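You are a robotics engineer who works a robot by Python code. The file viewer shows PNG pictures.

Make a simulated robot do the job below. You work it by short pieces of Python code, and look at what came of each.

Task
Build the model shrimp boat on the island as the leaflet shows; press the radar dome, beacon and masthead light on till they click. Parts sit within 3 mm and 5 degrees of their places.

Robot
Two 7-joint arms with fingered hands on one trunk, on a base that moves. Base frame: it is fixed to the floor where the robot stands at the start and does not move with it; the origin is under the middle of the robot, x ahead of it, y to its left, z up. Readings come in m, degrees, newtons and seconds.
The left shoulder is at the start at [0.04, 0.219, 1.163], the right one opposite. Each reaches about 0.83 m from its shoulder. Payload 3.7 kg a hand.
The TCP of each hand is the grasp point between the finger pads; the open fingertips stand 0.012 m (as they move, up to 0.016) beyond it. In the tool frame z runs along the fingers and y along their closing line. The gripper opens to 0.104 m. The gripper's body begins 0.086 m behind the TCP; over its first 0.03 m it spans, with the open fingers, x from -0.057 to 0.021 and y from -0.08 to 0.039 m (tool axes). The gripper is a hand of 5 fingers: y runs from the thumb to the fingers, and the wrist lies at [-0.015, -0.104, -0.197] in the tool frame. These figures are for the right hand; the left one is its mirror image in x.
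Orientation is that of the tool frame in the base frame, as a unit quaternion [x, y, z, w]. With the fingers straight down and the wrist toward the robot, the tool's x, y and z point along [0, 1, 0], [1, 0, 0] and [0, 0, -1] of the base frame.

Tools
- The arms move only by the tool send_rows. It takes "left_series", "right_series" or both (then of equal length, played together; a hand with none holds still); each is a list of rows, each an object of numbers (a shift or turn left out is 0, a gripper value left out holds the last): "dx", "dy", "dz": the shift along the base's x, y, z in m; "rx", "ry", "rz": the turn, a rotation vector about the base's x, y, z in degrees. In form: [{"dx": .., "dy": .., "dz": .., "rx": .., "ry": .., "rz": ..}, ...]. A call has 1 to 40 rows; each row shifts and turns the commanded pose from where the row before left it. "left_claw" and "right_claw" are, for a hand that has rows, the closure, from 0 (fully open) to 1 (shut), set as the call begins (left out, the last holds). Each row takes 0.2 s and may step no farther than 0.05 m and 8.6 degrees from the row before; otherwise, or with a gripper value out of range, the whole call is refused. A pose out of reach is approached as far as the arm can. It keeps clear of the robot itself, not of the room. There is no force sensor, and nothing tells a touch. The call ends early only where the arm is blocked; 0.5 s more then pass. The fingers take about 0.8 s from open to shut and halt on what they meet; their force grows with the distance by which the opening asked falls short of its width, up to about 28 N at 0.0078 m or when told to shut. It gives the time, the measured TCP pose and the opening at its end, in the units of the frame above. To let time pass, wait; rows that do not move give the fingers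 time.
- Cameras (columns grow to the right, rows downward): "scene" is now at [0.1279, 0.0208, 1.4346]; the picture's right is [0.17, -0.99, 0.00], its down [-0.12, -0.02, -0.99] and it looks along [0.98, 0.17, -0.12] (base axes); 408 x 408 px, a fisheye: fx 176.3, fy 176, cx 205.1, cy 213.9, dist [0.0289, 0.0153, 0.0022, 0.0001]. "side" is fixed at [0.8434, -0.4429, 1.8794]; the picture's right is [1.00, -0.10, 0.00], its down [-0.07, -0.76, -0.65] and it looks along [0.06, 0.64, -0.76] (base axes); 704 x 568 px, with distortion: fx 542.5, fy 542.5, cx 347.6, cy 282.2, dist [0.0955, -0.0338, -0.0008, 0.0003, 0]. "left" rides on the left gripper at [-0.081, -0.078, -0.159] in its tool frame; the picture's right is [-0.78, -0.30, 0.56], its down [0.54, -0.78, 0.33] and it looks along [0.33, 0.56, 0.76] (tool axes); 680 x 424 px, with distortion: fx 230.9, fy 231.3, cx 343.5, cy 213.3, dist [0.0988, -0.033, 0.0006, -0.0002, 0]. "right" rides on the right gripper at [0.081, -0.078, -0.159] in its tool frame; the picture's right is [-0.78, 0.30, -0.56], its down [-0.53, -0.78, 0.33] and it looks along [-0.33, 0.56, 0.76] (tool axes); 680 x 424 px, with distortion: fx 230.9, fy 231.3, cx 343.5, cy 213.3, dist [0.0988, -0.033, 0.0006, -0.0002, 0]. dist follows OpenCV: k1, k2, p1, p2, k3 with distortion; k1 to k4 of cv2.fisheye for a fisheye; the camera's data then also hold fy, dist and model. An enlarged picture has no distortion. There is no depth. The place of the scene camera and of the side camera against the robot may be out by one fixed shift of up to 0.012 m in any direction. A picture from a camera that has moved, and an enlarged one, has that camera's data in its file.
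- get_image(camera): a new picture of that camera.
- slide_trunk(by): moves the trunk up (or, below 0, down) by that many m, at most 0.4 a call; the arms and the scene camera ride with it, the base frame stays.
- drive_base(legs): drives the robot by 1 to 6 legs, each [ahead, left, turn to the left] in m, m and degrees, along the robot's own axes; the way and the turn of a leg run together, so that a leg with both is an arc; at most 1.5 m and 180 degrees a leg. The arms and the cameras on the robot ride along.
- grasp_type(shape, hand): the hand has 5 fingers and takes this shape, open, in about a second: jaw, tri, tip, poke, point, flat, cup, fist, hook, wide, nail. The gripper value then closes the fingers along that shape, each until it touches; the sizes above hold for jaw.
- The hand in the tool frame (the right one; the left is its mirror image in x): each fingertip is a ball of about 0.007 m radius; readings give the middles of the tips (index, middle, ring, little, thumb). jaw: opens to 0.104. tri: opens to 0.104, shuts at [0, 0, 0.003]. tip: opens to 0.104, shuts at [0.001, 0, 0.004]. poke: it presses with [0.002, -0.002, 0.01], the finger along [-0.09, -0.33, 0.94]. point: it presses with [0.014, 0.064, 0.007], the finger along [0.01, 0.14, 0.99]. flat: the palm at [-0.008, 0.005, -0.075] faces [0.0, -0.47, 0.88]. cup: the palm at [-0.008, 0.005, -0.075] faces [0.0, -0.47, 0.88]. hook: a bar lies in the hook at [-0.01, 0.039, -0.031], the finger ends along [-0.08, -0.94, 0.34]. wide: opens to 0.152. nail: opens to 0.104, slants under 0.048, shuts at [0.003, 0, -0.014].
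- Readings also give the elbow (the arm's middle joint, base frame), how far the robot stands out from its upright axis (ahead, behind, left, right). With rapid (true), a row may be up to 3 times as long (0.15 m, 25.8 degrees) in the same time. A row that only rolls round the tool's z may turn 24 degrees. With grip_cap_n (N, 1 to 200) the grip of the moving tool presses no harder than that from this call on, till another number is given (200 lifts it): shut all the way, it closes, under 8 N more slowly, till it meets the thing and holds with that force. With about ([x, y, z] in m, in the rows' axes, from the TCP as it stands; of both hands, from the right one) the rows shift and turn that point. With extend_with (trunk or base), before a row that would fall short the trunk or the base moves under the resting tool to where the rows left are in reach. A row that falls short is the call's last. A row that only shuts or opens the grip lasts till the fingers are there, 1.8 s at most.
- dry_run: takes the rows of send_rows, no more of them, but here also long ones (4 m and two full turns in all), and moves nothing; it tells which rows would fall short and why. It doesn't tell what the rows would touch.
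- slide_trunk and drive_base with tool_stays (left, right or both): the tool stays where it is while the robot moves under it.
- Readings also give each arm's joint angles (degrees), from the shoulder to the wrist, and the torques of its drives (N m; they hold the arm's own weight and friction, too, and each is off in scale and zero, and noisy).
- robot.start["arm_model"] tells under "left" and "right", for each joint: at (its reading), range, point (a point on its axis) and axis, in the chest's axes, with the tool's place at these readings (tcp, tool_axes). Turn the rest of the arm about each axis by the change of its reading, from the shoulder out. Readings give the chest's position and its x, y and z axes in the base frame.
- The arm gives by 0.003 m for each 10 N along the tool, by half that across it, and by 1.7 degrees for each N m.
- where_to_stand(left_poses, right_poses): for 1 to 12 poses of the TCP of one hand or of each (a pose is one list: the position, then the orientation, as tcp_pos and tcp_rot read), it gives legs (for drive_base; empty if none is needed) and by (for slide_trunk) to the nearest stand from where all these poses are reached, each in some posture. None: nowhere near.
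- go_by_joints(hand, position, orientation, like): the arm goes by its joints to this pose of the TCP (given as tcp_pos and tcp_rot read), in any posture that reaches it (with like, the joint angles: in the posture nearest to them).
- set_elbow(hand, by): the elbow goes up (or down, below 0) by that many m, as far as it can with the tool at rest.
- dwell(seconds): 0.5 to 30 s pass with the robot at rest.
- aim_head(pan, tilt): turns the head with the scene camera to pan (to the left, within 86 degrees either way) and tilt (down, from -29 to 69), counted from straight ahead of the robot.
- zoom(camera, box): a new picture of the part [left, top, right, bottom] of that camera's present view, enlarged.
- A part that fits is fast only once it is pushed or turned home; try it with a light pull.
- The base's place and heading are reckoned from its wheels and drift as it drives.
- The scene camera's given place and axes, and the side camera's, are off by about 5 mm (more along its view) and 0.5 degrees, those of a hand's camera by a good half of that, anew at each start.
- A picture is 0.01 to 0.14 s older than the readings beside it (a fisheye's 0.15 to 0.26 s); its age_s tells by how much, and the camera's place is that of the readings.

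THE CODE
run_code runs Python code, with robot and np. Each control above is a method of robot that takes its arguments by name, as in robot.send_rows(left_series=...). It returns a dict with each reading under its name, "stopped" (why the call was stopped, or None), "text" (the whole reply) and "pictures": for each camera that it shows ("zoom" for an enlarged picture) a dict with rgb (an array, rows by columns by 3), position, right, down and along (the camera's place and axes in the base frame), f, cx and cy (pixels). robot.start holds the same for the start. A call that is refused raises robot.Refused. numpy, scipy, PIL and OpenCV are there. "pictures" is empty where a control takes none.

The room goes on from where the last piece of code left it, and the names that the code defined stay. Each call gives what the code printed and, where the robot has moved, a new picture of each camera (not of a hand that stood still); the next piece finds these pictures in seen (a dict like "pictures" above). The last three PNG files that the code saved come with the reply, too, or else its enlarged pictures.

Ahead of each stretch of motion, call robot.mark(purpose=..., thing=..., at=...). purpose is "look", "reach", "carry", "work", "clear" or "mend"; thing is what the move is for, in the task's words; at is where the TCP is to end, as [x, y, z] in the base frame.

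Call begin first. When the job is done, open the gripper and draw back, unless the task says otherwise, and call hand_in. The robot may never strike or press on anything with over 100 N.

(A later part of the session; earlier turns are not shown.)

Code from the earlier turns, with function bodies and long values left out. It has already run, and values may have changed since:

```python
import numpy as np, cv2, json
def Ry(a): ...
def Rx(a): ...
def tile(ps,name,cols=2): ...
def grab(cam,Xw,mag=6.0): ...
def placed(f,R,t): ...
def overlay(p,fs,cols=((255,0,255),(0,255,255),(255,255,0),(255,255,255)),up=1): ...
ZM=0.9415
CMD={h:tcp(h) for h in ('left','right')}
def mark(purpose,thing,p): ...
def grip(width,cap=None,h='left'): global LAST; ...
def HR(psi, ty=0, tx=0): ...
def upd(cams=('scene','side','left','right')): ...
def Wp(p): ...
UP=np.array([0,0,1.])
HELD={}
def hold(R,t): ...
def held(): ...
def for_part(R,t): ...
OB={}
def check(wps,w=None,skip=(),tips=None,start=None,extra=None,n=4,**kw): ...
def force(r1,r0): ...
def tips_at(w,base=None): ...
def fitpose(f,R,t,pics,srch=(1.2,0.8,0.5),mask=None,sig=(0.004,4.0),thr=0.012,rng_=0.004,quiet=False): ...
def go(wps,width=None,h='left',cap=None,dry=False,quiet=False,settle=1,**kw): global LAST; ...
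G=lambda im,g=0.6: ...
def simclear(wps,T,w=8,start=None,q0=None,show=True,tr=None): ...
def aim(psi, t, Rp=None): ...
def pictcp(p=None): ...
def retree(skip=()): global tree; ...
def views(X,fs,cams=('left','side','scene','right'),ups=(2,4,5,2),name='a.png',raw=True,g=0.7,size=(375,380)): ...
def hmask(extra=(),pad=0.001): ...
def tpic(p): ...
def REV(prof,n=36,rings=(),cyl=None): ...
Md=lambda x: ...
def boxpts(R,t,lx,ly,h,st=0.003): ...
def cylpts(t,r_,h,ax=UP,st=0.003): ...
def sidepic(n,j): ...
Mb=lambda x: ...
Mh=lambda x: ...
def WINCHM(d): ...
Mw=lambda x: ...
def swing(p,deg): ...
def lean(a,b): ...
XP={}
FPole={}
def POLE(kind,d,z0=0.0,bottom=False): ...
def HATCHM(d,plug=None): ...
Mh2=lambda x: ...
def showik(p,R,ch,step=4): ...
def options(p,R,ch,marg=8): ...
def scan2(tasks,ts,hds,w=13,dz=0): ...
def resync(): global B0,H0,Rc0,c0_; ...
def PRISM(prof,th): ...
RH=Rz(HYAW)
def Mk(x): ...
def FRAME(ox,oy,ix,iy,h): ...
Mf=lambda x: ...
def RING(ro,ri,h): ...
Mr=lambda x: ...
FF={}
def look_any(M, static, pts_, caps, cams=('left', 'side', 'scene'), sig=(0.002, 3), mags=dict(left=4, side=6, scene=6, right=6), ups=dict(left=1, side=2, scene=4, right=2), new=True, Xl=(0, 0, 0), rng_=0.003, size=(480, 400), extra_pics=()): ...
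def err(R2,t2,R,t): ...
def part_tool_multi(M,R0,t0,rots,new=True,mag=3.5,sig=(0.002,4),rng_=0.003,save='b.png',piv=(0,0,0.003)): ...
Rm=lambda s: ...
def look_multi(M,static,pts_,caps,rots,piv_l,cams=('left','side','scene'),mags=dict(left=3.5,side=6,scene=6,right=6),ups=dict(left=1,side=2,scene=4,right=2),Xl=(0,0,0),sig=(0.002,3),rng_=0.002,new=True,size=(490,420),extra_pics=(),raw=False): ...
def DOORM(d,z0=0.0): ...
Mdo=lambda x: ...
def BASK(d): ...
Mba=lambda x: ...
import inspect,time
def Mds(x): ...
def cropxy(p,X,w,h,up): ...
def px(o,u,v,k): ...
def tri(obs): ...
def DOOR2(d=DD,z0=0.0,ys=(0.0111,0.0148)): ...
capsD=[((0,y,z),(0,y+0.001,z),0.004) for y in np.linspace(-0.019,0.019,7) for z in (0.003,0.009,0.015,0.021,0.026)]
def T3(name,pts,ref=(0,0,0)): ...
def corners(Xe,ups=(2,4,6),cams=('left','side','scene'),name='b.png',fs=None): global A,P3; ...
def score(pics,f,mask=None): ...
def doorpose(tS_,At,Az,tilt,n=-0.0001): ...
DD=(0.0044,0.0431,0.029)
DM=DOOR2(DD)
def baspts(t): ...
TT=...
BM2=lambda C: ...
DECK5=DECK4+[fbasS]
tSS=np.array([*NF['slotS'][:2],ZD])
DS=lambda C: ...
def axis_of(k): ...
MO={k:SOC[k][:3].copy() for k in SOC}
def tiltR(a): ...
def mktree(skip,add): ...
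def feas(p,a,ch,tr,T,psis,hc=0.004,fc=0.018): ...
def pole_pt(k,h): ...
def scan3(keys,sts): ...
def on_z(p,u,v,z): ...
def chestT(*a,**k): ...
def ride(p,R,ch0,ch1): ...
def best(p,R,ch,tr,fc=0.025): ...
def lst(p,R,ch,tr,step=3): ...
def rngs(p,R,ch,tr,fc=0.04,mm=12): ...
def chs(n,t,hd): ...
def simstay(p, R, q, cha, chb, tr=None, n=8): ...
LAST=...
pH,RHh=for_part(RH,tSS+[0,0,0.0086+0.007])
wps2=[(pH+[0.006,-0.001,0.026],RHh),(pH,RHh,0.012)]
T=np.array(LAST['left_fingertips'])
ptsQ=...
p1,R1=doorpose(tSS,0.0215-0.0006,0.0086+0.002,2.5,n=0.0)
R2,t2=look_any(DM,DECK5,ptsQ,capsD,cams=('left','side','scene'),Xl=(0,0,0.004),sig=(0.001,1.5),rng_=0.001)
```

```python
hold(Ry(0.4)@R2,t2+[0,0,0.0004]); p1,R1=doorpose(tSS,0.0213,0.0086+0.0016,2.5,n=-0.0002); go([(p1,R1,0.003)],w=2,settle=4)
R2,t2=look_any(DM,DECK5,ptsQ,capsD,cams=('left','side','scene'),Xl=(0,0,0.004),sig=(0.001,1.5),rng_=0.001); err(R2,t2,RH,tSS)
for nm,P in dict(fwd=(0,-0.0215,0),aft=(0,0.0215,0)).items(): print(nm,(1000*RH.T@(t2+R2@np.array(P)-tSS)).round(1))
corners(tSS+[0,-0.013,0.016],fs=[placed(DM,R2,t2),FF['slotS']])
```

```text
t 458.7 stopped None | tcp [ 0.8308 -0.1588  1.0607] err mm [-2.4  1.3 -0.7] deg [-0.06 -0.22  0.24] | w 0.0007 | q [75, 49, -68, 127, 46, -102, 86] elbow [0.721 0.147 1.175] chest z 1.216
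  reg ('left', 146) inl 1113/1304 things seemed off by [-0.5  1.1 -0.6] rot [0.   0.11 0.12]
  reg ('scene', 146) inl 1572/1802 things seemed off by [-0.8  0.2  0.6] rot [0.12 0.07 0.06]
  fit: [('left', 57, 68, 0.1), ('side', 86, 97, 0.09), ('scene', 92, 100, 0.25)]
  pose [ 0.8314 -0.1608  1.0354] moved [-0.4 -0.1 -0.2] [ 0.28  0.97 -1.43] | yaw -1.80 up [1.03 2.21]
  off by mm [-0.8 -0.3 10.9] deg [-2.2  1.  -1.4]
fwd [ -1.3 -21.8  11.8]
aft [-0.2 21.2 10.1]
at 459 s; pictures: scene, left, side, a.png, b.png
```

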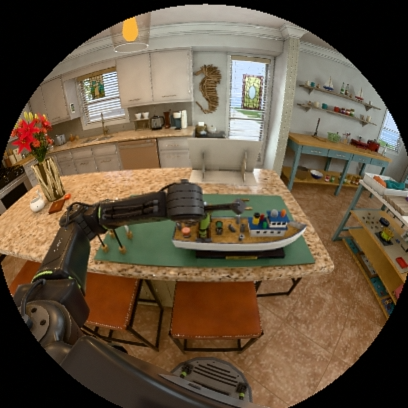

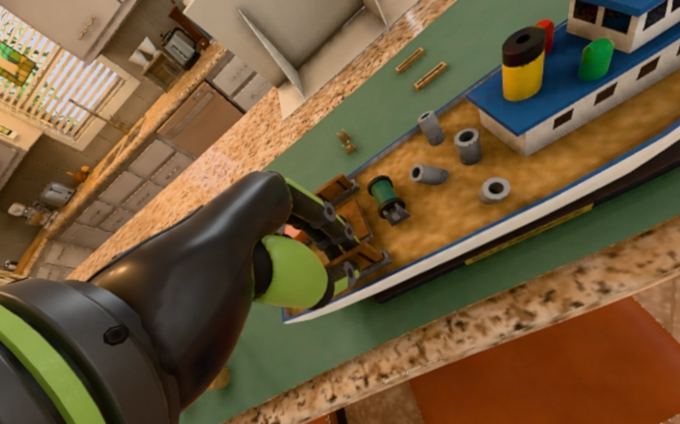

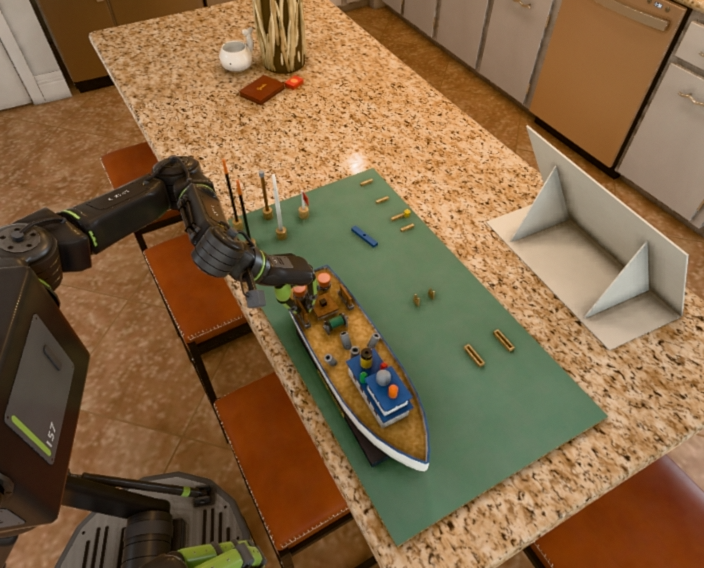

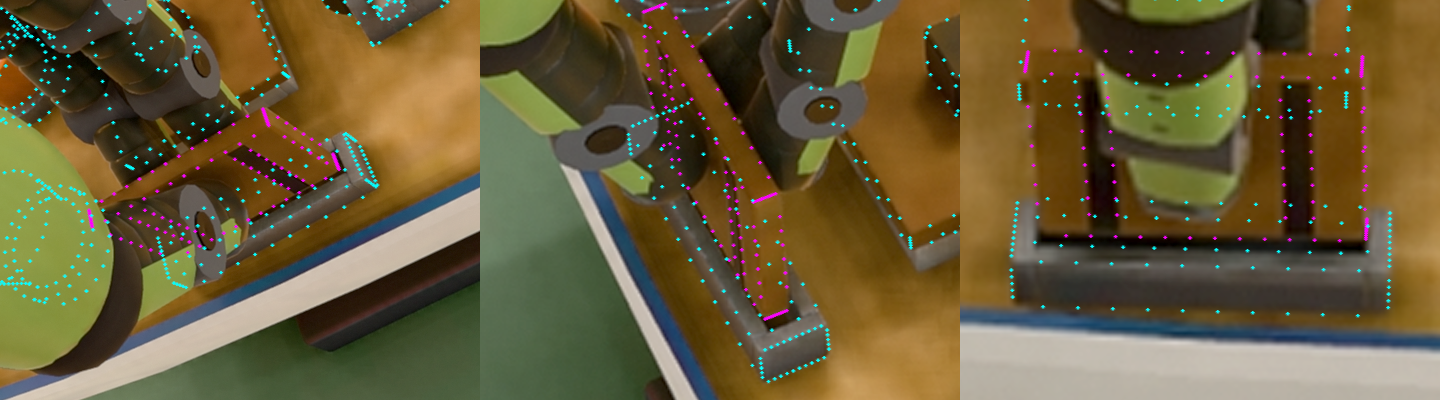

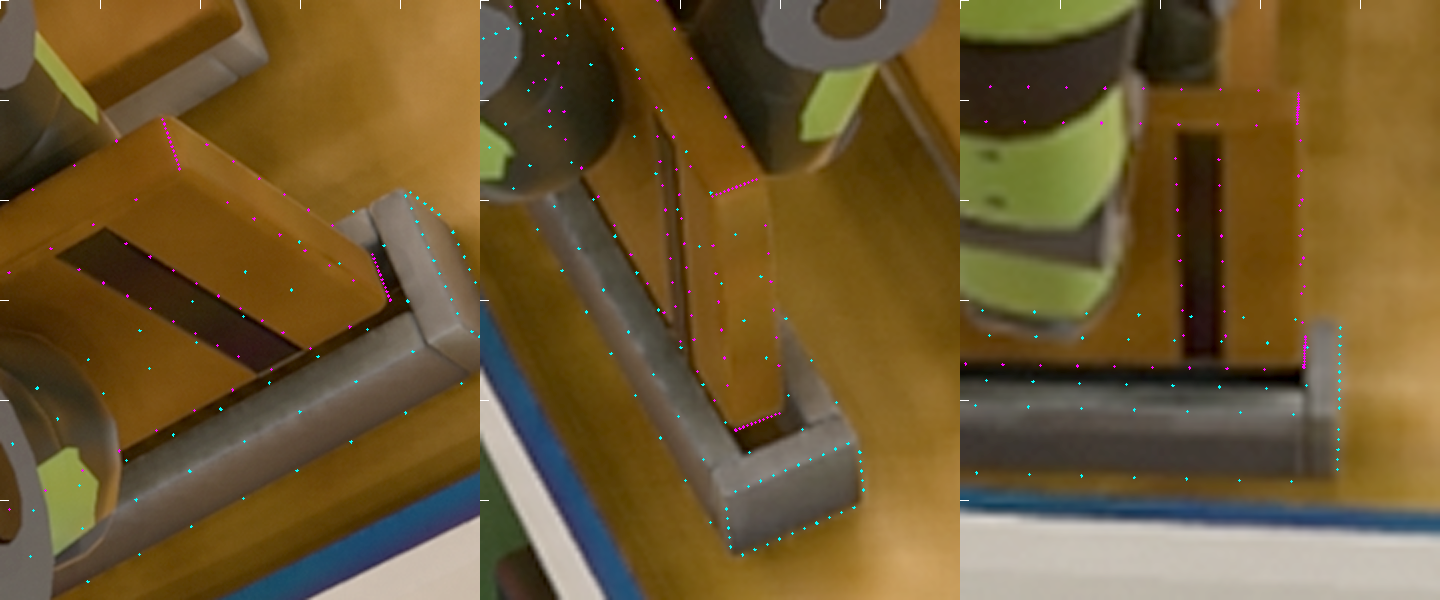

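```python
hold(R2,t2); r_h=LAST
wps=[doorpose(tSS,0.0212,0.0097,2.3,n=-0.0001)+(0.001,),doorpose(tSS,0.0214,0.0072,2.3,n=-0.0001)+(0.0015,),doorpose(tSS,0.0218,0.0058,2.0,n=-0.0001)+(0.0015,),doorpose(tSS,0.0216,0.003,1.0,n=-0.0001)+(0.002,)]
go(wps,w=1.2,settle=4); force(LAST,r_h)
R2,t2=look_multi(DOOR2(DD,0.007),DECK5,ptsQ,capsD,[(0,0,0),(-4,0,0),(4,0,0),(0,4,0),(0,-4,0)],(0,0,0.02),Xl=(0,0,0.012),sig=(0.001,1.5),rng_=0.003,raw=True); err(R2,t2,RH,tSS)
```

```text
t 461.2 stopped None | tcp [ 0.8299 -0.16    1.0534] err mm [-3.4  0.2 -0.6] deg [-0.01  0.21 -0.05] | w 0.0012 | q [74, 48, -69, 127, 44, -104, 88] elbow [0.723 0.14  1.172] chest z 1.216
  dtorque [ 0.08  0.38 -0.07  0.17  0.04 -0.07  0.01] force on hand ~ [ 0.7 -1.  -0.5]
  reg ('left', 147) inl 1083/1269 things seemed off by [-1.6  0.6  0.2] rot [0.03 0.03 0.18]
  reg ('scene', 147) inl 1323/1523 things seemed off by [-0.4  0.   0.3] rot [0.14 0.06 0.  ]
  scores [110.74, 107.52, 103.81, 110.32, 109.01]
  fit: [('left', 36, 47, 0.15), ('side', 57, 73, 0.15), ('scene', 57, 60, 0.22)]
  pose [ 0.8317 -0.1607  1.0276] moved [0. 0. 0.] [ 0.04 -0.04  0.01] | yaw -0.26 up [-0.    1.34]
  off by mm [-0.4 -0.2  3.1] deg [-1.3  0.   0.1]
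at 461 s; pictures: scene, left, side, a.png
```

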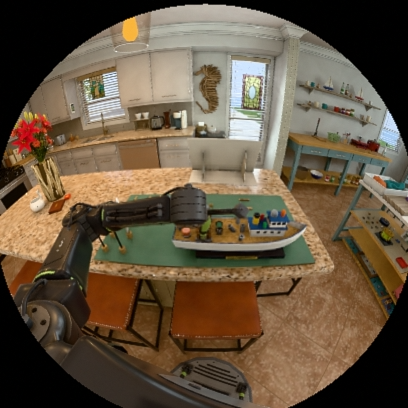

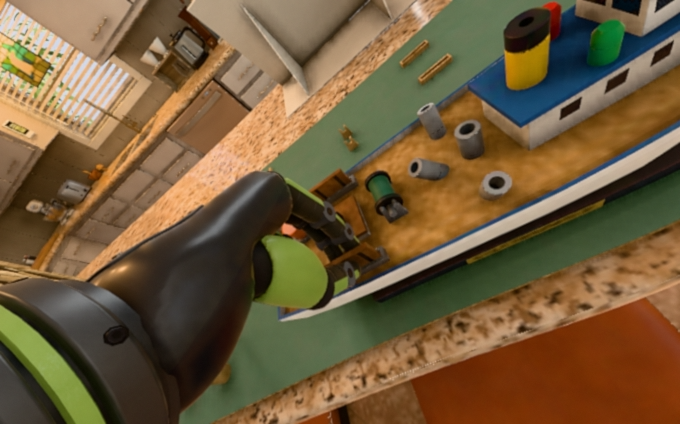

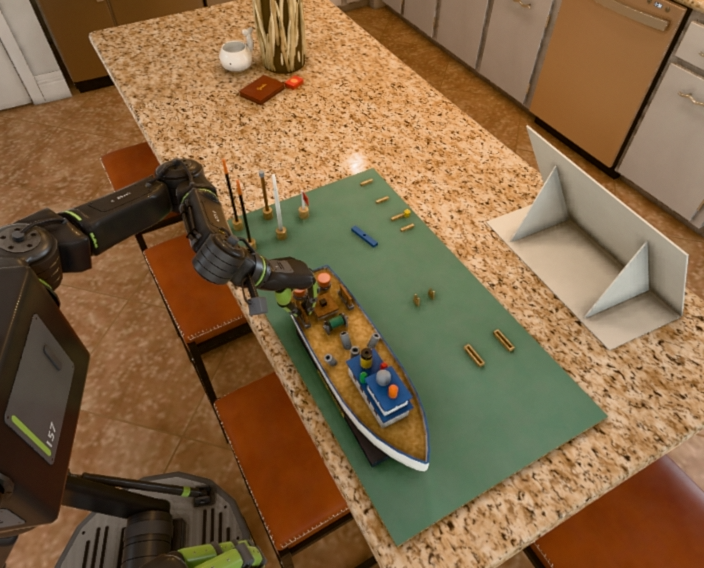

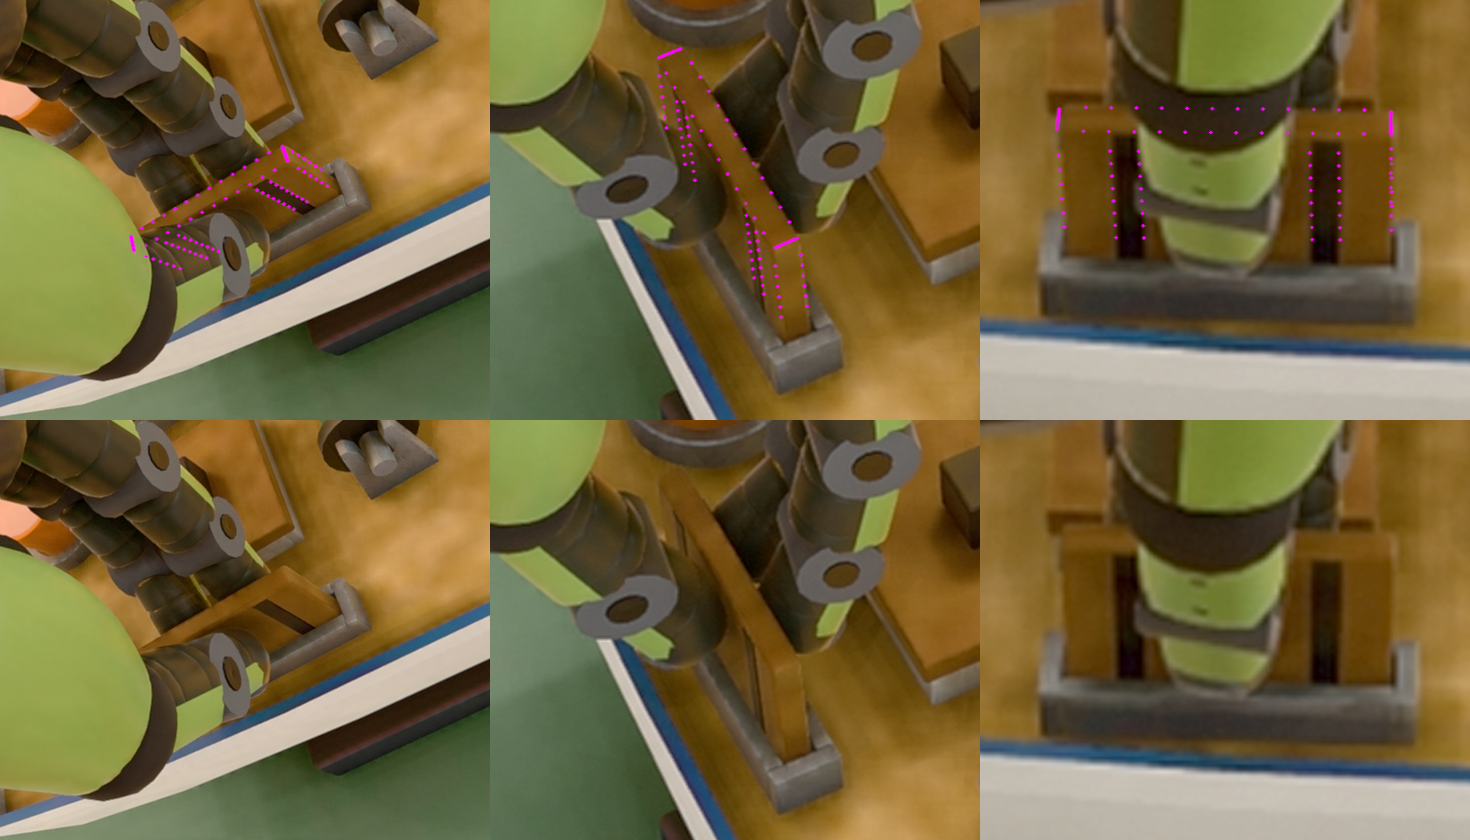

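```python
mark('clear','trawl door',CMD['left'][0]+[0,0,0.025]); grip(0.013); hold(RH,tSS)
R2,t2=look_multi(DOOR2(DD,0.009),DECK5,ptsQ,capsD,[(0,0,0),(-2,0,0),(2,0,0)],(0,0,0.02),Xl=(0,0,0.012),sig=(0.001,1.5),rng_=0.002); err(R2,t2,RH,tSS)
OB['doorS']=boxpts(RH,tSS,*DD); fdoorS=placed(DOOR2(DD,0.009),RH,tSS); DECK6=DECK5+[fdoorS]; retree(skip=('mastH_rod',))
p0,R0=CMD['left']; Tm=tips_at(0.022,TT); gpm=np.array([0,0.001,0.0037])
for psi in (-20,-40,-60,-80):
    Rg=HR(psi); pg=pole_pt('mast',0.134)-Rg@gpm; ph=pg+[0,0,0.075]
    wps=[(p0+[0,0,0.028],R0,0.015),(np.array([0.87,-0.10,1.13]),HR(psi*0.5)),(np.array([0.925,0.06,1.175]),Rg),(ph+[0,-0.005,0.012],Rg),(ph,Rg,0.02),(pg,Rg,0.02)]
    print(psi); simclear(wps,Tm)
```

```text
t 462.5 stopped None | tcp [ 0.8298 -0.16    1.0534] err mm [-3.5  0.2 -0.6] deg [-0.01  0.21 -0.05] | w 0.0122 | q [74, 48, -69, 127, 44, -104, 88] elbow [0.723 0.14  1.172] chest z 1.216
tips [[-0.0088, 0.0144, 0.0043], [0.0079, 0.0146, 0.0042], [0.0251, -0.0061, -0.0573], [0.036, -0.0096, -0.0631], [-0.0013, -0.0143, 0.0034]]
  reg ('left', 148) inl 1079/1277 things seemed off by [-1.6  0.6  0.2] rot [0.02 0.03 0.17]
  reg ('scene', 148) inl 1335/1534 things seemed off by [-0.5  0.1  0.3] rot [0.12 0.05 0.01]
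  scores [132.88, 132.23, 129.7]
  fit: [('left', 41, 58, 0.17), ('side', 87, 96, 0.12), ('scene', 47, 62, 0.24)]
  pose [ 0.8318 -0.1607  1.0243] moved [ 0. -0. -0.] [-0.12  0.02  0.01] | yaw -0.88 up [1.41 1.87]
  off by mm [-0.4 -0.2 -0.2] deg [-1.9  1.4 -0.5]
-20
17 rows (hand,caps,forearm,table,joint): [(6, 11, 60, 194, 10), (9, 11, 61, 200, 9), (21, 11, 67, 210, 10), (42, 11, 83, 224, 14), (64, 3, 99, 237, 18), (78, 1, 112, 246, 22), (96, 1, 122, 255, 25), (122, 1, 130, 263, 28), (104, 11, 136, 271, 29), (80, 11, 141, 280, 31), (59, 11, 146, 293, 34), (50, 11, 144, 298, 37), (44, 12, 133, 279, 41), (38, 12, 118, 260, 44), (32, 10, 103, 240, 44), (30, 10, 90, 226, 43), (30, 10, 85, 221, 43)]
  end q [71, 94, -63, 101, 87, -61, 9] elbow [0.553 0.307 1.237] wrist [0.82  0.191 1.277]
-40
18 rows (hand,caps,forearm,table,joint): [(6, 11, 60, 194, 10), (9, 11, 60, 200, 9), (19, 11, 66, 208, 11), (34, 11, 81, 220, 16), (58, 11, 96, 232, 21), (69, 3, 107, 241, 26), (81, 1, 116, 250, 30), (100, 1, 123, 259, 32), (118, 12, 129, 266, 33), (97, 11, 130, 271, 32), (76, 11, 133, 278, 32), (59, 11, 138, 289, 33), (54, 11, 135, 295, 35), (50, 12, 125, 277, 39), (45, 12, 111, 258, 43), (39, 10, 96, 239, 47), (37, 10, 85, 225, 50), (37, 10, 81, 221, 51)]
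  end q [69, 91, -60, 92, 104, -64, -21] elbow [0.564 0.303 1.233] wrist [0.842 0.22  1.277]
-60
19 rows (hand,caps,forearm,table,joint): [(6, 11, 60, 194, 10), (9, 11, 61, 200, 9), (18, 11, 65, 208, 11), (29, 11, 79, 217, 16), (43, 11, 92, 227, 20), (60, 11, 101, 235, 24), (69, 3, 108, 242, 28), (79, 1, 113, 250, 33), (95, 1, 118, 257, 35), (118, 12, 120, 261, 33), (100, 11, 117, 264, 29), (80, 11, 119, 268, 25), (64, 11, 124, 274, 24), (60, 11, 123, 279, 26), (59, 12, 115, 279, 29), (54, 10, 104, 259, 33), (48, 10, 91, 240, 36), (47, 10, 81, 225, 39), (47, 10, 77, 221, 40)]
  end q [67, 86, -56, 81, 113, -75, -47] elbow [0.59  0.291 1.223] wrist [0.874 0.239 1.277]
-80
21 rows (hand,caps,forearm,table,joint): [(6, 11, 60, 194, 10), (9, 11, 60, 200, 9), (18, 11, 65, 207, 11), (26, 11, 77, 215, 16), (35, 11, 89, 223, 19), (48, 11, 98, 230, 22), (60, 11, 103, 236, 25), (68, 11, 105, 241, 30), (75, 3, 107, 246, 35), (84, 1, 109, 251, 36), (101, 1, 110, 254, 32), (113, 12, 106, 255, 26), (100, 11, 103, 256, 19), (83, 11, 104, 260, 14), (69, 11, 108, 263, 12), (65, 1, 107, 264, 12), (64, 1, 99, 263, 15), (58, 11, 89, 259, 18), (50, 11, 79, 239, 21), (47, 11, 70, 225, 23), (45, 12, 67, 221, 24)]
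  end q [69, 78, -53, 69, 114, -91, -67] elbow [0.625 0.269 1.21 ] wrist [0.91  0.247 1.277]
at 463 s; pictures: scene, left, side, a.png
```

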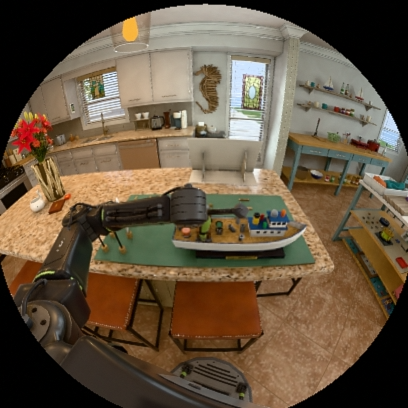

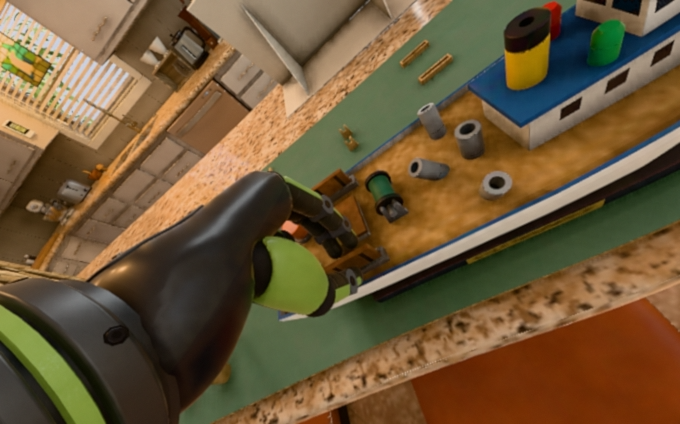

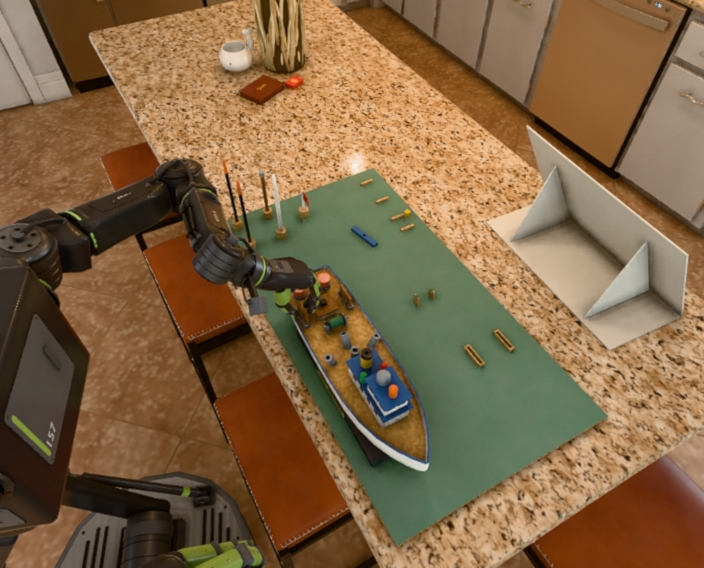

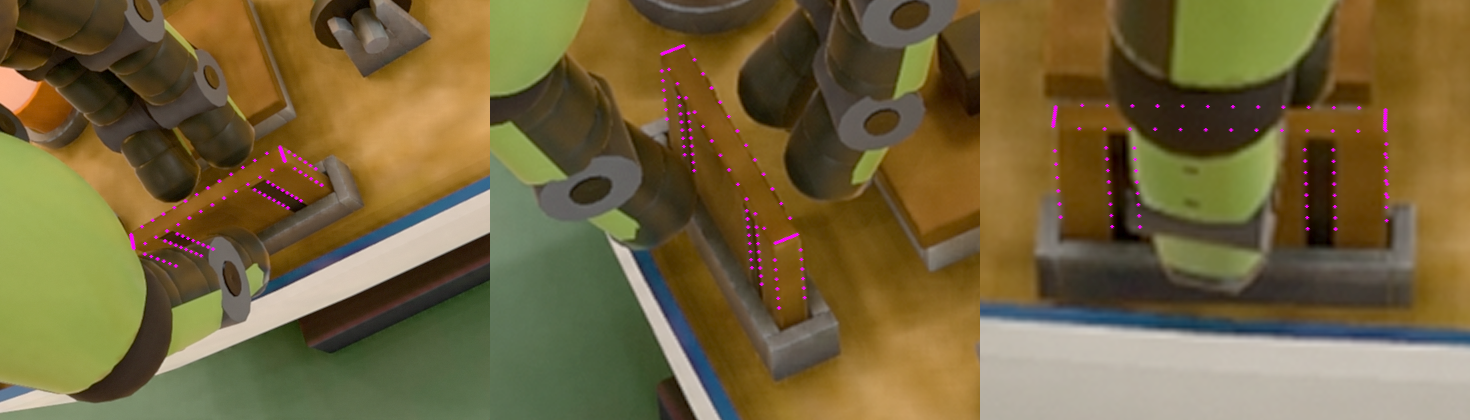

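```python
psi=-50; Rg=HR(psi); pg=pole_pt('mast',0.134)-Rg@gpm+[0.0015,0.001,0.001]; ph=pg+[0,0,0.073]
wps=[(p0+[0,0,0.028],R0,0.015),(np.array([0.87,-0.10,1.13]),HR(psi*0.5)),(np.array([0.925,0.06,1.175]),Rg),(ph+[0,-0.005,0.012],Rg),(ph,Rg,0.02)]
retree(); check(wps,tips=Tm)
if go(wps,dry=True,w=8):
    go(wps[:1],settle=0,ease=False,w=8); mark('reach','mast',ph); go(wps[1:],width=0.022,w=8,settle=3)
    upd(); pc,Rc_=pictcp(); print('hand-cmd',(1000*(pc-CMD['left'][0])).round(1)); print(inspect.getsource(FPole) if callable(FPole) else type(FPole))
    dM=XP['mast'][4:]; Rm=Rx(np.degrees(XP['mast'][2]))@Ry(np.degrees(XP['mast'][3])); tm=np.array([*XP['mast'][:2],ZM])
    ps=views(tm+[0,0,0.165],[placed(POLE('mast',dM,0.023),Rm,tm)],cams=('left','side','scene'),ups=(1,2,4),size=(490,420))
```

```text
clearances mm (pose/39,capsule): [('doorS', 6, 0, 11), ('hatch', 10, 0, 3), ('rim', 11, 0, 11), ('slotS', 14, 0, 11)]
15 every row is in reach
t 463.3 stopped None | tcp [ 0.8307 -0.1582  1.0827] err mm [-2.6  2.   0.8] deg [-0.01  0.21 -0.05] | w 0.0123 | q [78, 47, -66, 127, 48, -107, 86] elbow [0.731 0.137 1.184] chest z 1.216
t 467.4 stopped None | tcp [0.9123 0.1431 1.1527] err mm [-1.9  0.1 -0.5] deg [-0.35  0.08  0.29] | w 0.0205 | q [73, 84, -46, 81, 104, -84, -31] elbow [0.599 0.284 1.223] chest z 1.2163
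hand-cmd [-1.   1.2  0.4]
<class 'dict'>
at 467 s; pictures: scene, left, side, a.png
```

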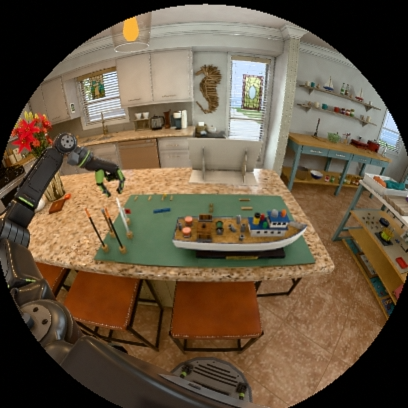

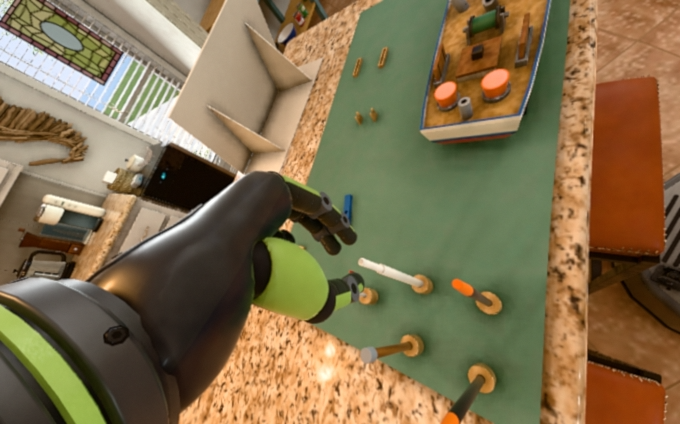

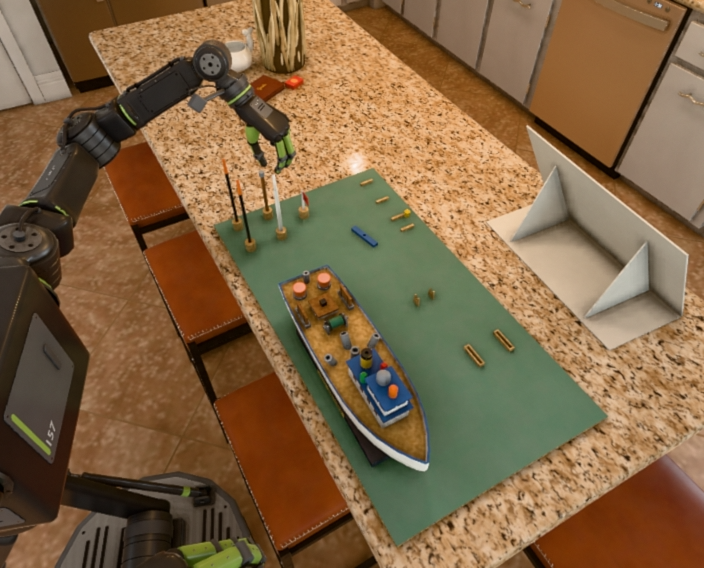

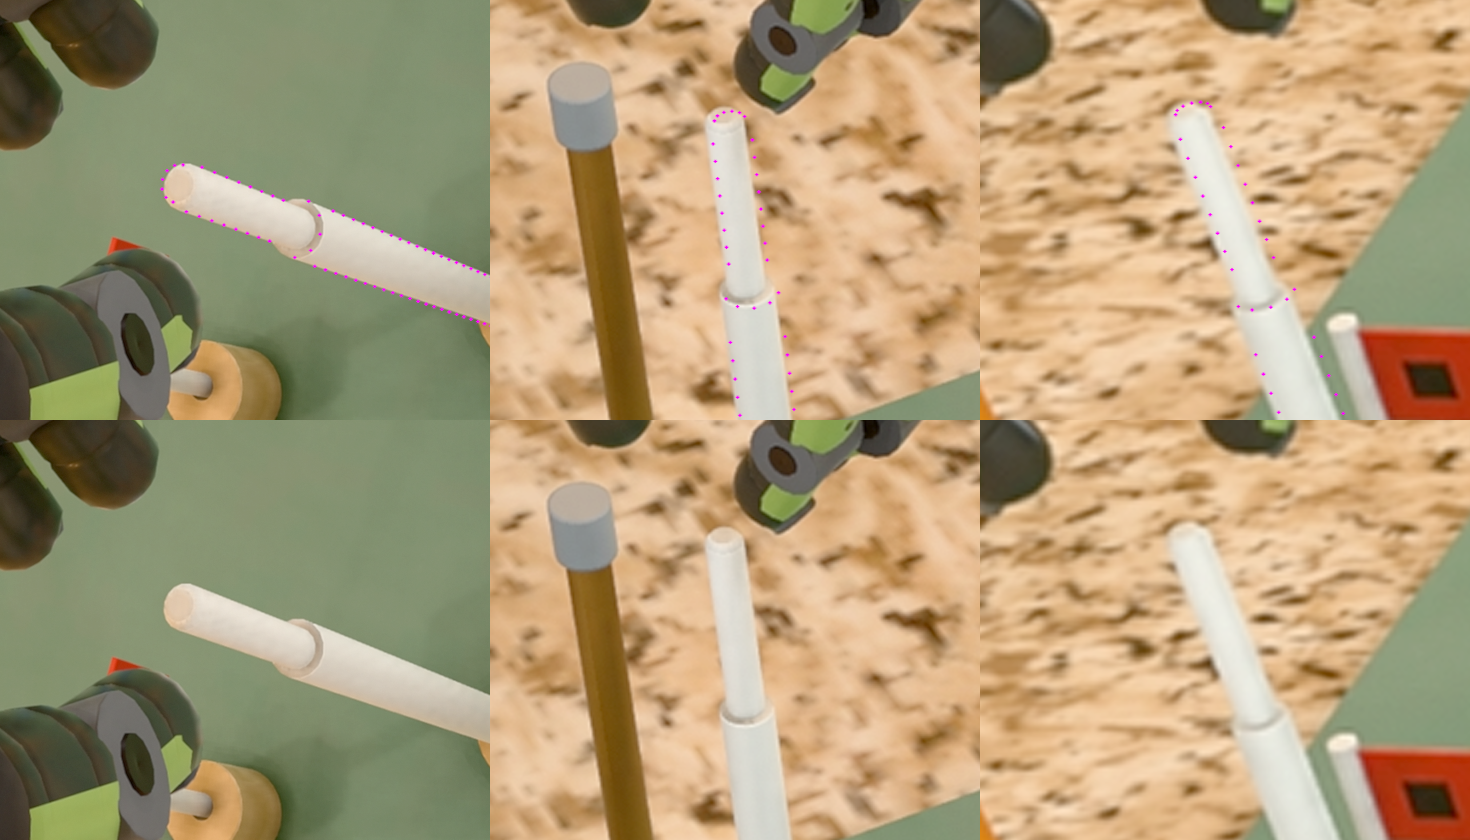

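```python
def part_tool2(M,R0,t0,pts_l,mag=5,sig=(0.002,[1,1,1e-4]),rng_=0.003,new=False,save='b.png',piv=(0,0,0)):
    # long part in the tool frame, from several zooms of the hand camera; pose is that of the point piv of the part
    if new: upd()
    pc,Rc_=pictcp(); piv=np.array(piv,float); Mp=placed(M,np.eye(3),-piv); p0s=[grab('left',pc+Rc_@(t0+R0@np.array(P)),mag) for P in pts_l]; ps=[tpic(p) for p in p0s]; hm=hmask(); qs={id(p):(p0,Wp(p0)) for p,p0 in zip(ps,p0s)}
    mask=lambda pp,q,P,uv: hm(*qs[id(pp)],P@Rc_.T+pc,uv)
    R,t=fitpose(Mp,R0,t0+R0@piv,ps,mask=mask,sig=sig,rng_=rng_); t=t-R@piv
    if save: tile([G(overlay(p,[placed(M,R,t)]),0.75) for p in ps[:2]],save,2)
    return R,t
MM=POLE('mast',(0.0049,0.1465,0.1853,0.0035),0.023)
R_,t_=part_tool2(MM,Rc_.T,Rc_.T@(tm-pc),[(0,0,0.16),(0,0,0.06)],sig=([0.003,0.003,0.0007],[0.6,0.6,1e-4]),piv=(0,0,0.14))
for h in (0.134,0.1853): print(h,'tool',(1000*(t_+R_[:,2]*h)).round(1))
print('lean',np.degrees((Rc_@R_)[:2,2]).round(2))
```

```text
fit: [('left', 74, 76, 0.03), ('left', 73, 75, 0.03)]
  pose [-0.002   0.0021  0.0713] moved [-0.4  0.2 -0.8] [ 0.26 -0.45 -0.  ] | yaw 40.37 up [0.2  0.64]
0.134 tool [-2.   2.  77.3]
0.1853 tool [-1.8  2.6 26. ]
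lean [0.51 0.1 ]
at 467 s; pictures: b.png
```

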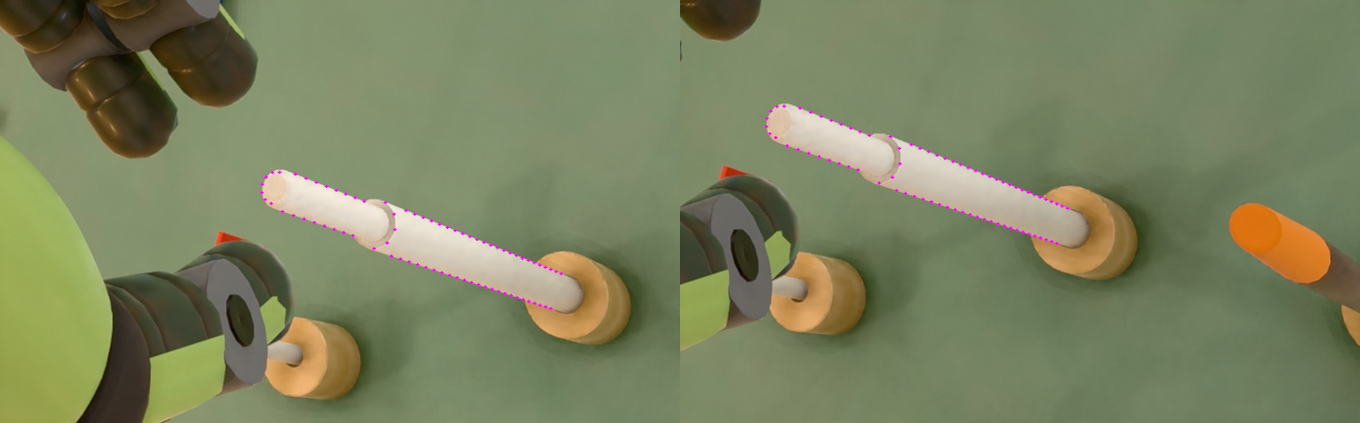

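```python
p0=CMD['left'][0]; d_=Rg@np.array([-0.0019,0.0003,0]); pg=p0+d_+[0,0,-0.0733]
mark('reach','mast',pg); go([(p0+d_+[0,0,-0.018],Rg,0.015),(pg,Rg,0.025)],settle=2)
upd(); pc,Rc_=pictcp(); t0_=t_+np.array([0.0019,-0.0003,-0.0733]); R_,t_=part_tool2(MM,R_,t0_,[(0,0,0.14),(0,0,0.05)],sig=([0.002,0.002,0.0007],[0.6,0.6,1e-4]),piv=(0,0,0.134))
e_=t_+R_[:,2]*0.134; print((1000*e_).round(1))
if abs(e_[0])<0.0015 and abs(e_[1]-0.0017)<0.002:
    grip(0.0,cap=4); upd(); R_,t_=part_tool2(MM,R_,t_,[(0,0,0.14),(0,0,0.05)],sig=([0.002,0.002,0.0007],[1,1,1e-4]),piv=(0,0,0.134)); print((1000*(t_+R_[:,2]*0.134)).round(1))
```

```text
t 469.2 stopped None | tcp [0.9104 0.1422 1.0806] err mm [-2.5  0.7  0.7] deg [-0.35  0.08  0.19] | w 0.0205 | q [62, 89, -52, 86, 110, -69, -35] elbow [0.577 0.292 1.226] chest z 1.2163
  fit: [('left', 66, 66, 0.02), ('left', 59, 59, 0.02)]
  pose [0.0003 0.0023 0.0046] moved [0.4 0.6 0.6] [ 0.15 -0.16 -0.  ] | yaw 40.37 up [0.36 0.79]
[0.3 2.3 4.6]
t 470.7 stopped None | tcp [0.9105 0.1422 1.0809] err mm [-2.4  0.7  1. ] deg [-0.27  0.21  0.29] | w 0.0002 | q [62, 89, -52, 86, 110, -69, -35] elbow [0.577 0.292 1.226] chest z 1.2163
tips [[-0.0088, 0.0027, 0.0036], [0.0089, 0.0055, 0.0042], [0.0244, -0.0071, -0.0606], [0.0356, -0.008, -0.0655], [0.0014, -0.0109, 0.0039]]
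  fit: [('left', 45, 45, 0.02), ('left', 44, 44, 0.01)]
  pose [ 0.0006 -0.0006  0.0052] moved [ 0.3 -2.9  0.6] [-1.13 -0.63 -0.  ] | yaw 40.39 up [ 0.99 -0.34]
[ 0.6 -0.6  5.2]
at 471 s; pictures: scene, left, side, b.png
```

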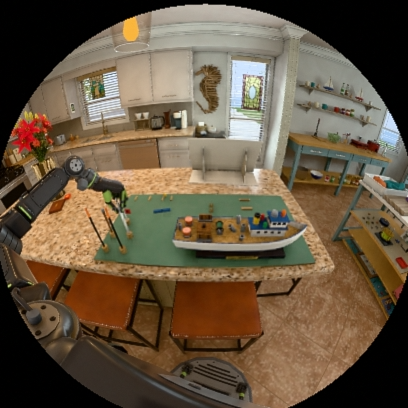

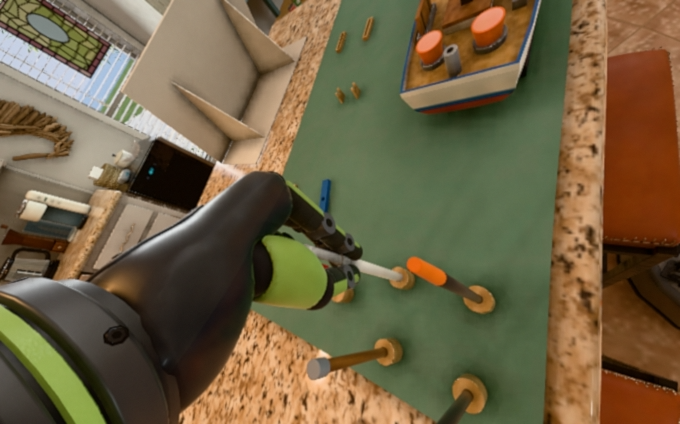

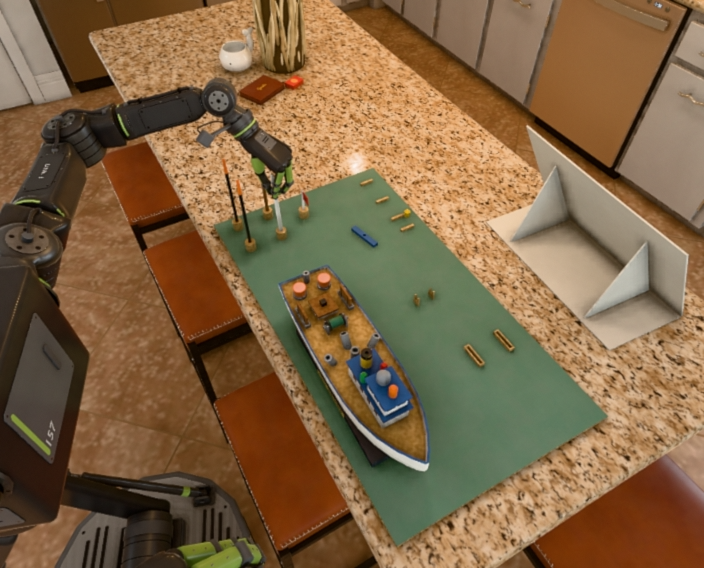

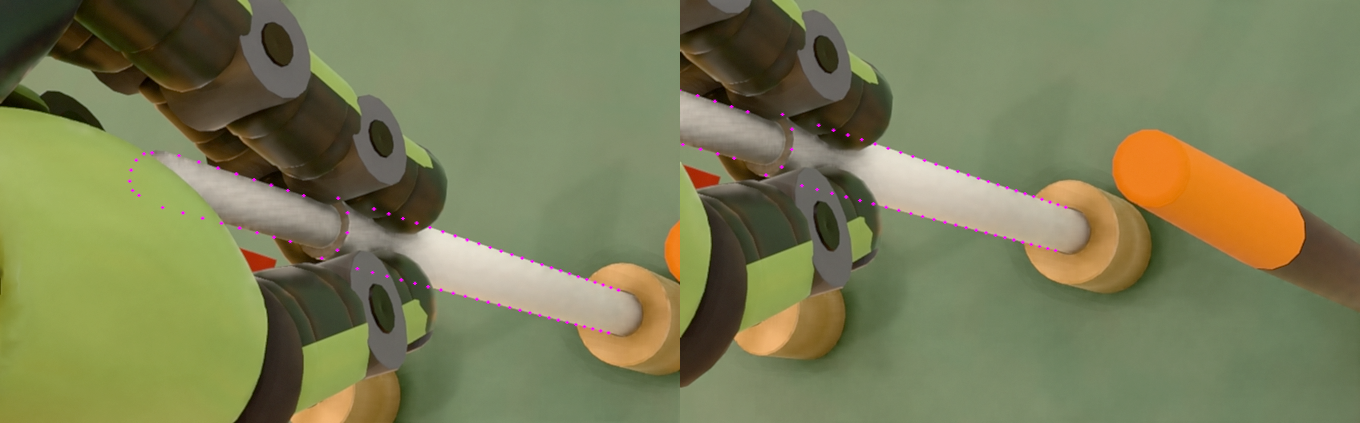

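```python
HELD['R']=R_.copy(); HELD['t']=t_.copy(); OB.pop('mastH_rod'); retree(); T=np.array(LAST['left_fingertips'])
p0,R0=CMD['left']; a0=held()[0][:,2]; print(a0.round(3)); mM=MO['mast']
pH,RHh=aim(-55,mM+[0,0,0.009]); pH=pH+[0.0015,-0.0005,0]
lift=p0+0.032*(a0+UP)/2
wps=[(lift,R0,0.012),(p0+[0,-0.01,0.085],R0,0.035),(np.array([0.91,0.03,1.222]),RHh),(np.array([0.885,-0.22,1.222]),RHh),(pH+[0,0.003,0.018],RHh),(pH,RHh,0.012)]
ex=[(HELD['t'],HELD['t']+HELD['R'][:,2]*0.12,0.005)]
simclear(wps,T); check(wps,tips=T,extra=ex,n=6,skip=('mastH',)); go(wps,dry=True,w=8)
```

```text
[0.009 0.016 1.   ]
19 rows (hand,caps,forearm,table,joint): [(43, 10, 81, 224, 45), (43, 10, 88, 233, 43), (46, 10, 97, 245, 41), (52, 12, 111, 265, 37), (60, 11, 125, 282, 31), (69, 11, 132, 273, 26), (91, 11, 131, 265, 23), (120, 11, 128, 261, 20), (150, 11, 122, 258, 19), (164, 1, 115, 255, 20), (160, 11, 107, 253, 21), (160, 3, 96, 252, 21), (158, 3, 87, 252, 22), (158, 1, 85, 254, 22), (138, 1, 91, 257, 23), (119, 1, 103, 259, 24), (107, 1, 108, 257, 25), (98, 1, 106, 253, 26), (95, 1, 105, 251, 26)]
  end q [91, 30, -57, 88, 75, -88, 19] elbow [0.758 0.043 1.239] wrist [ 0.829 -0.194  1.397]
  clearances mm (pose/56,capsule): [('sock_mast', 4, 55, 18), ('roof', 12, 55, 18), ('dh', 19, 55, 18), ('sock_boom', 24, 50, 18), ('funnel', 24, 55, 18), ('winch', 24, 45, 18)]
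19 every row is in reach
at 471 s; pictures: scene, side
```

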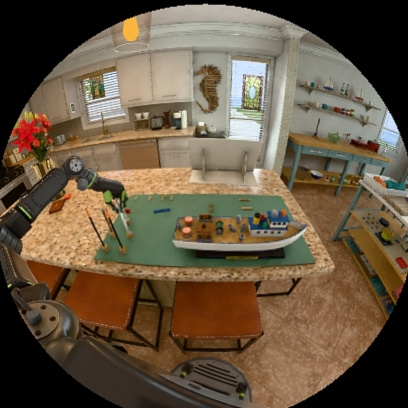

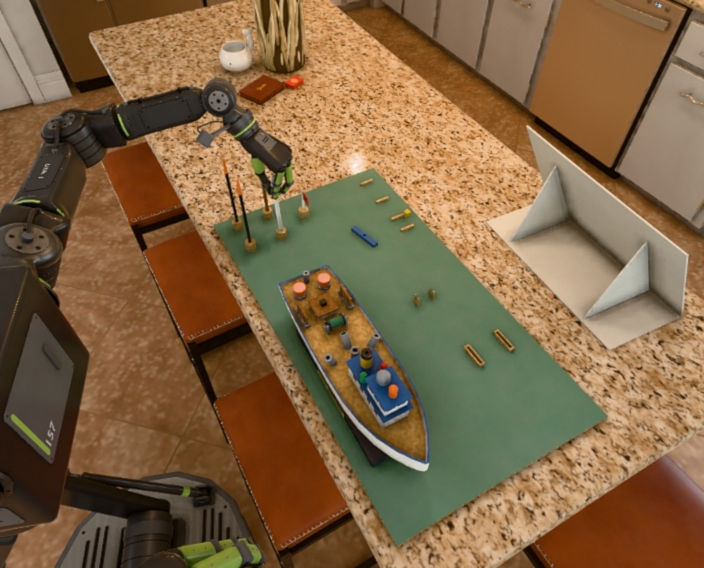

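```python
mark('carry','mast',pH-[0,0,0.033]); go(wps[:1],settle=1)
MMb=POLE('mast',(0.0049,0.1465,0.1853,0.0035),0.0,True)
upd(); R_,t_=part_tool2(MMb,HELD['R'],HELD['t'],[(0,0,0.14),(0,0,0.03)],sig=([0.002,0.002,0.002],[1.5,1.5,1e-4]),piv=(0,0,0.134)); print('foot moved in tool',(1000*(t_-HELD['t'])).round(1))
if np.linalg.norm(t_-HELD['t'])<0.008:
    HELD['R']=R_.copy(); HELD['t']=t_.copy(); pH,RHh=aim(-55,mM+[0,0,0.009]); pH=pH+[0.0015,0.0005,0]
    wps=[(p0+[0,-0.01,0.085],R0,0.035),(np.array([0.91,0.03,1.222]),RHh),(np.array([0.885,-0.22,1.222]),RHh),(pH+[0,0.003,0.018],RHh),(pH,RHh,0.012)]
    go(wps,w=8,settle=4)
    capsM=[((0,0,0.003),(0,0,0.18),0.0065)]; ptsM=[(0.87,-0.25,1.04),(0.87,-0.15,1.04)]
    R2,t2=look_any(MMb,DECK6,ptsM,capsM,Xl=(0,0,0.004),sig=(0.002,[1.5,1.5,1e-4]),rng_=0.004,mags=dict(left=6,side=6,scene=6,right=6),ups=dict(left=2,side=3,scene=5,right=2),extra_pics=[(0,0,0.1)]); print((1000*(t2-mM)).round(1))
```

```text
t 471.9 stopped None | tcp [0.9119 0.1428 1.1124] err mm [-1.2  1.   0.5] deg [-0.38  0.19  0.29] | w 0.0002 | q [66, 87, -48, 84, 107, -76, -33] elbow [0.586 0.29  1.22 ] chest z 1.2163
  fit: [('left', 45, 46, 0.01), ('left', 44, 46, 0.02)]
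  pose [-0.0003 -0.0013  0.0015] moved [-0.9 -0.7 -3.7] [-0.81 -0.32 -0.  ] | yaw 40.39 up [ 1.31 -1.15]
foot moved in tool [-1.7  1.1 -3.8]
t 476.9 stopped None | tcp [ 0.8778 -0.2835  1.1935] err mm [-2.6  1.6 -1.7] deg [-0.23  0.13 -0.04] | w 0.0002 | q [93, 30, -61, 86, 77, -87, 19] elbow [0.755 0.045 1.248] chest z 1.214
  reg ('left', 153) inl 1144/1305 things seemed off by [-0.5  0.  -0.2] rot [-0.02  0.03  0.01]
  reg ('scene', 153) inl 1892/2112 things seemed off by [-0.7  0.4  0.5] rot [0.02 0.09 0.01]
  fit: [('left', 43, 43, 0.11), ('side', 44, 44, 0.09), ('scene', 4, 30, 1.02), ('left', 51, 52, 0.05), ('side', 59, 63, 0.11), ('scene', 6, 48, 1.22)]
  pose [ 0.8782 -0.2829  1.0551] moved [-1.2  1.3 -4.6] [ 0.08  0.43 -0.  ] | yaw -5.39 up [ 0.43 -0.08]
[0.3 1.8 4.4]
at 477 s; pictures: scene, left, side, b.png, a.png
```

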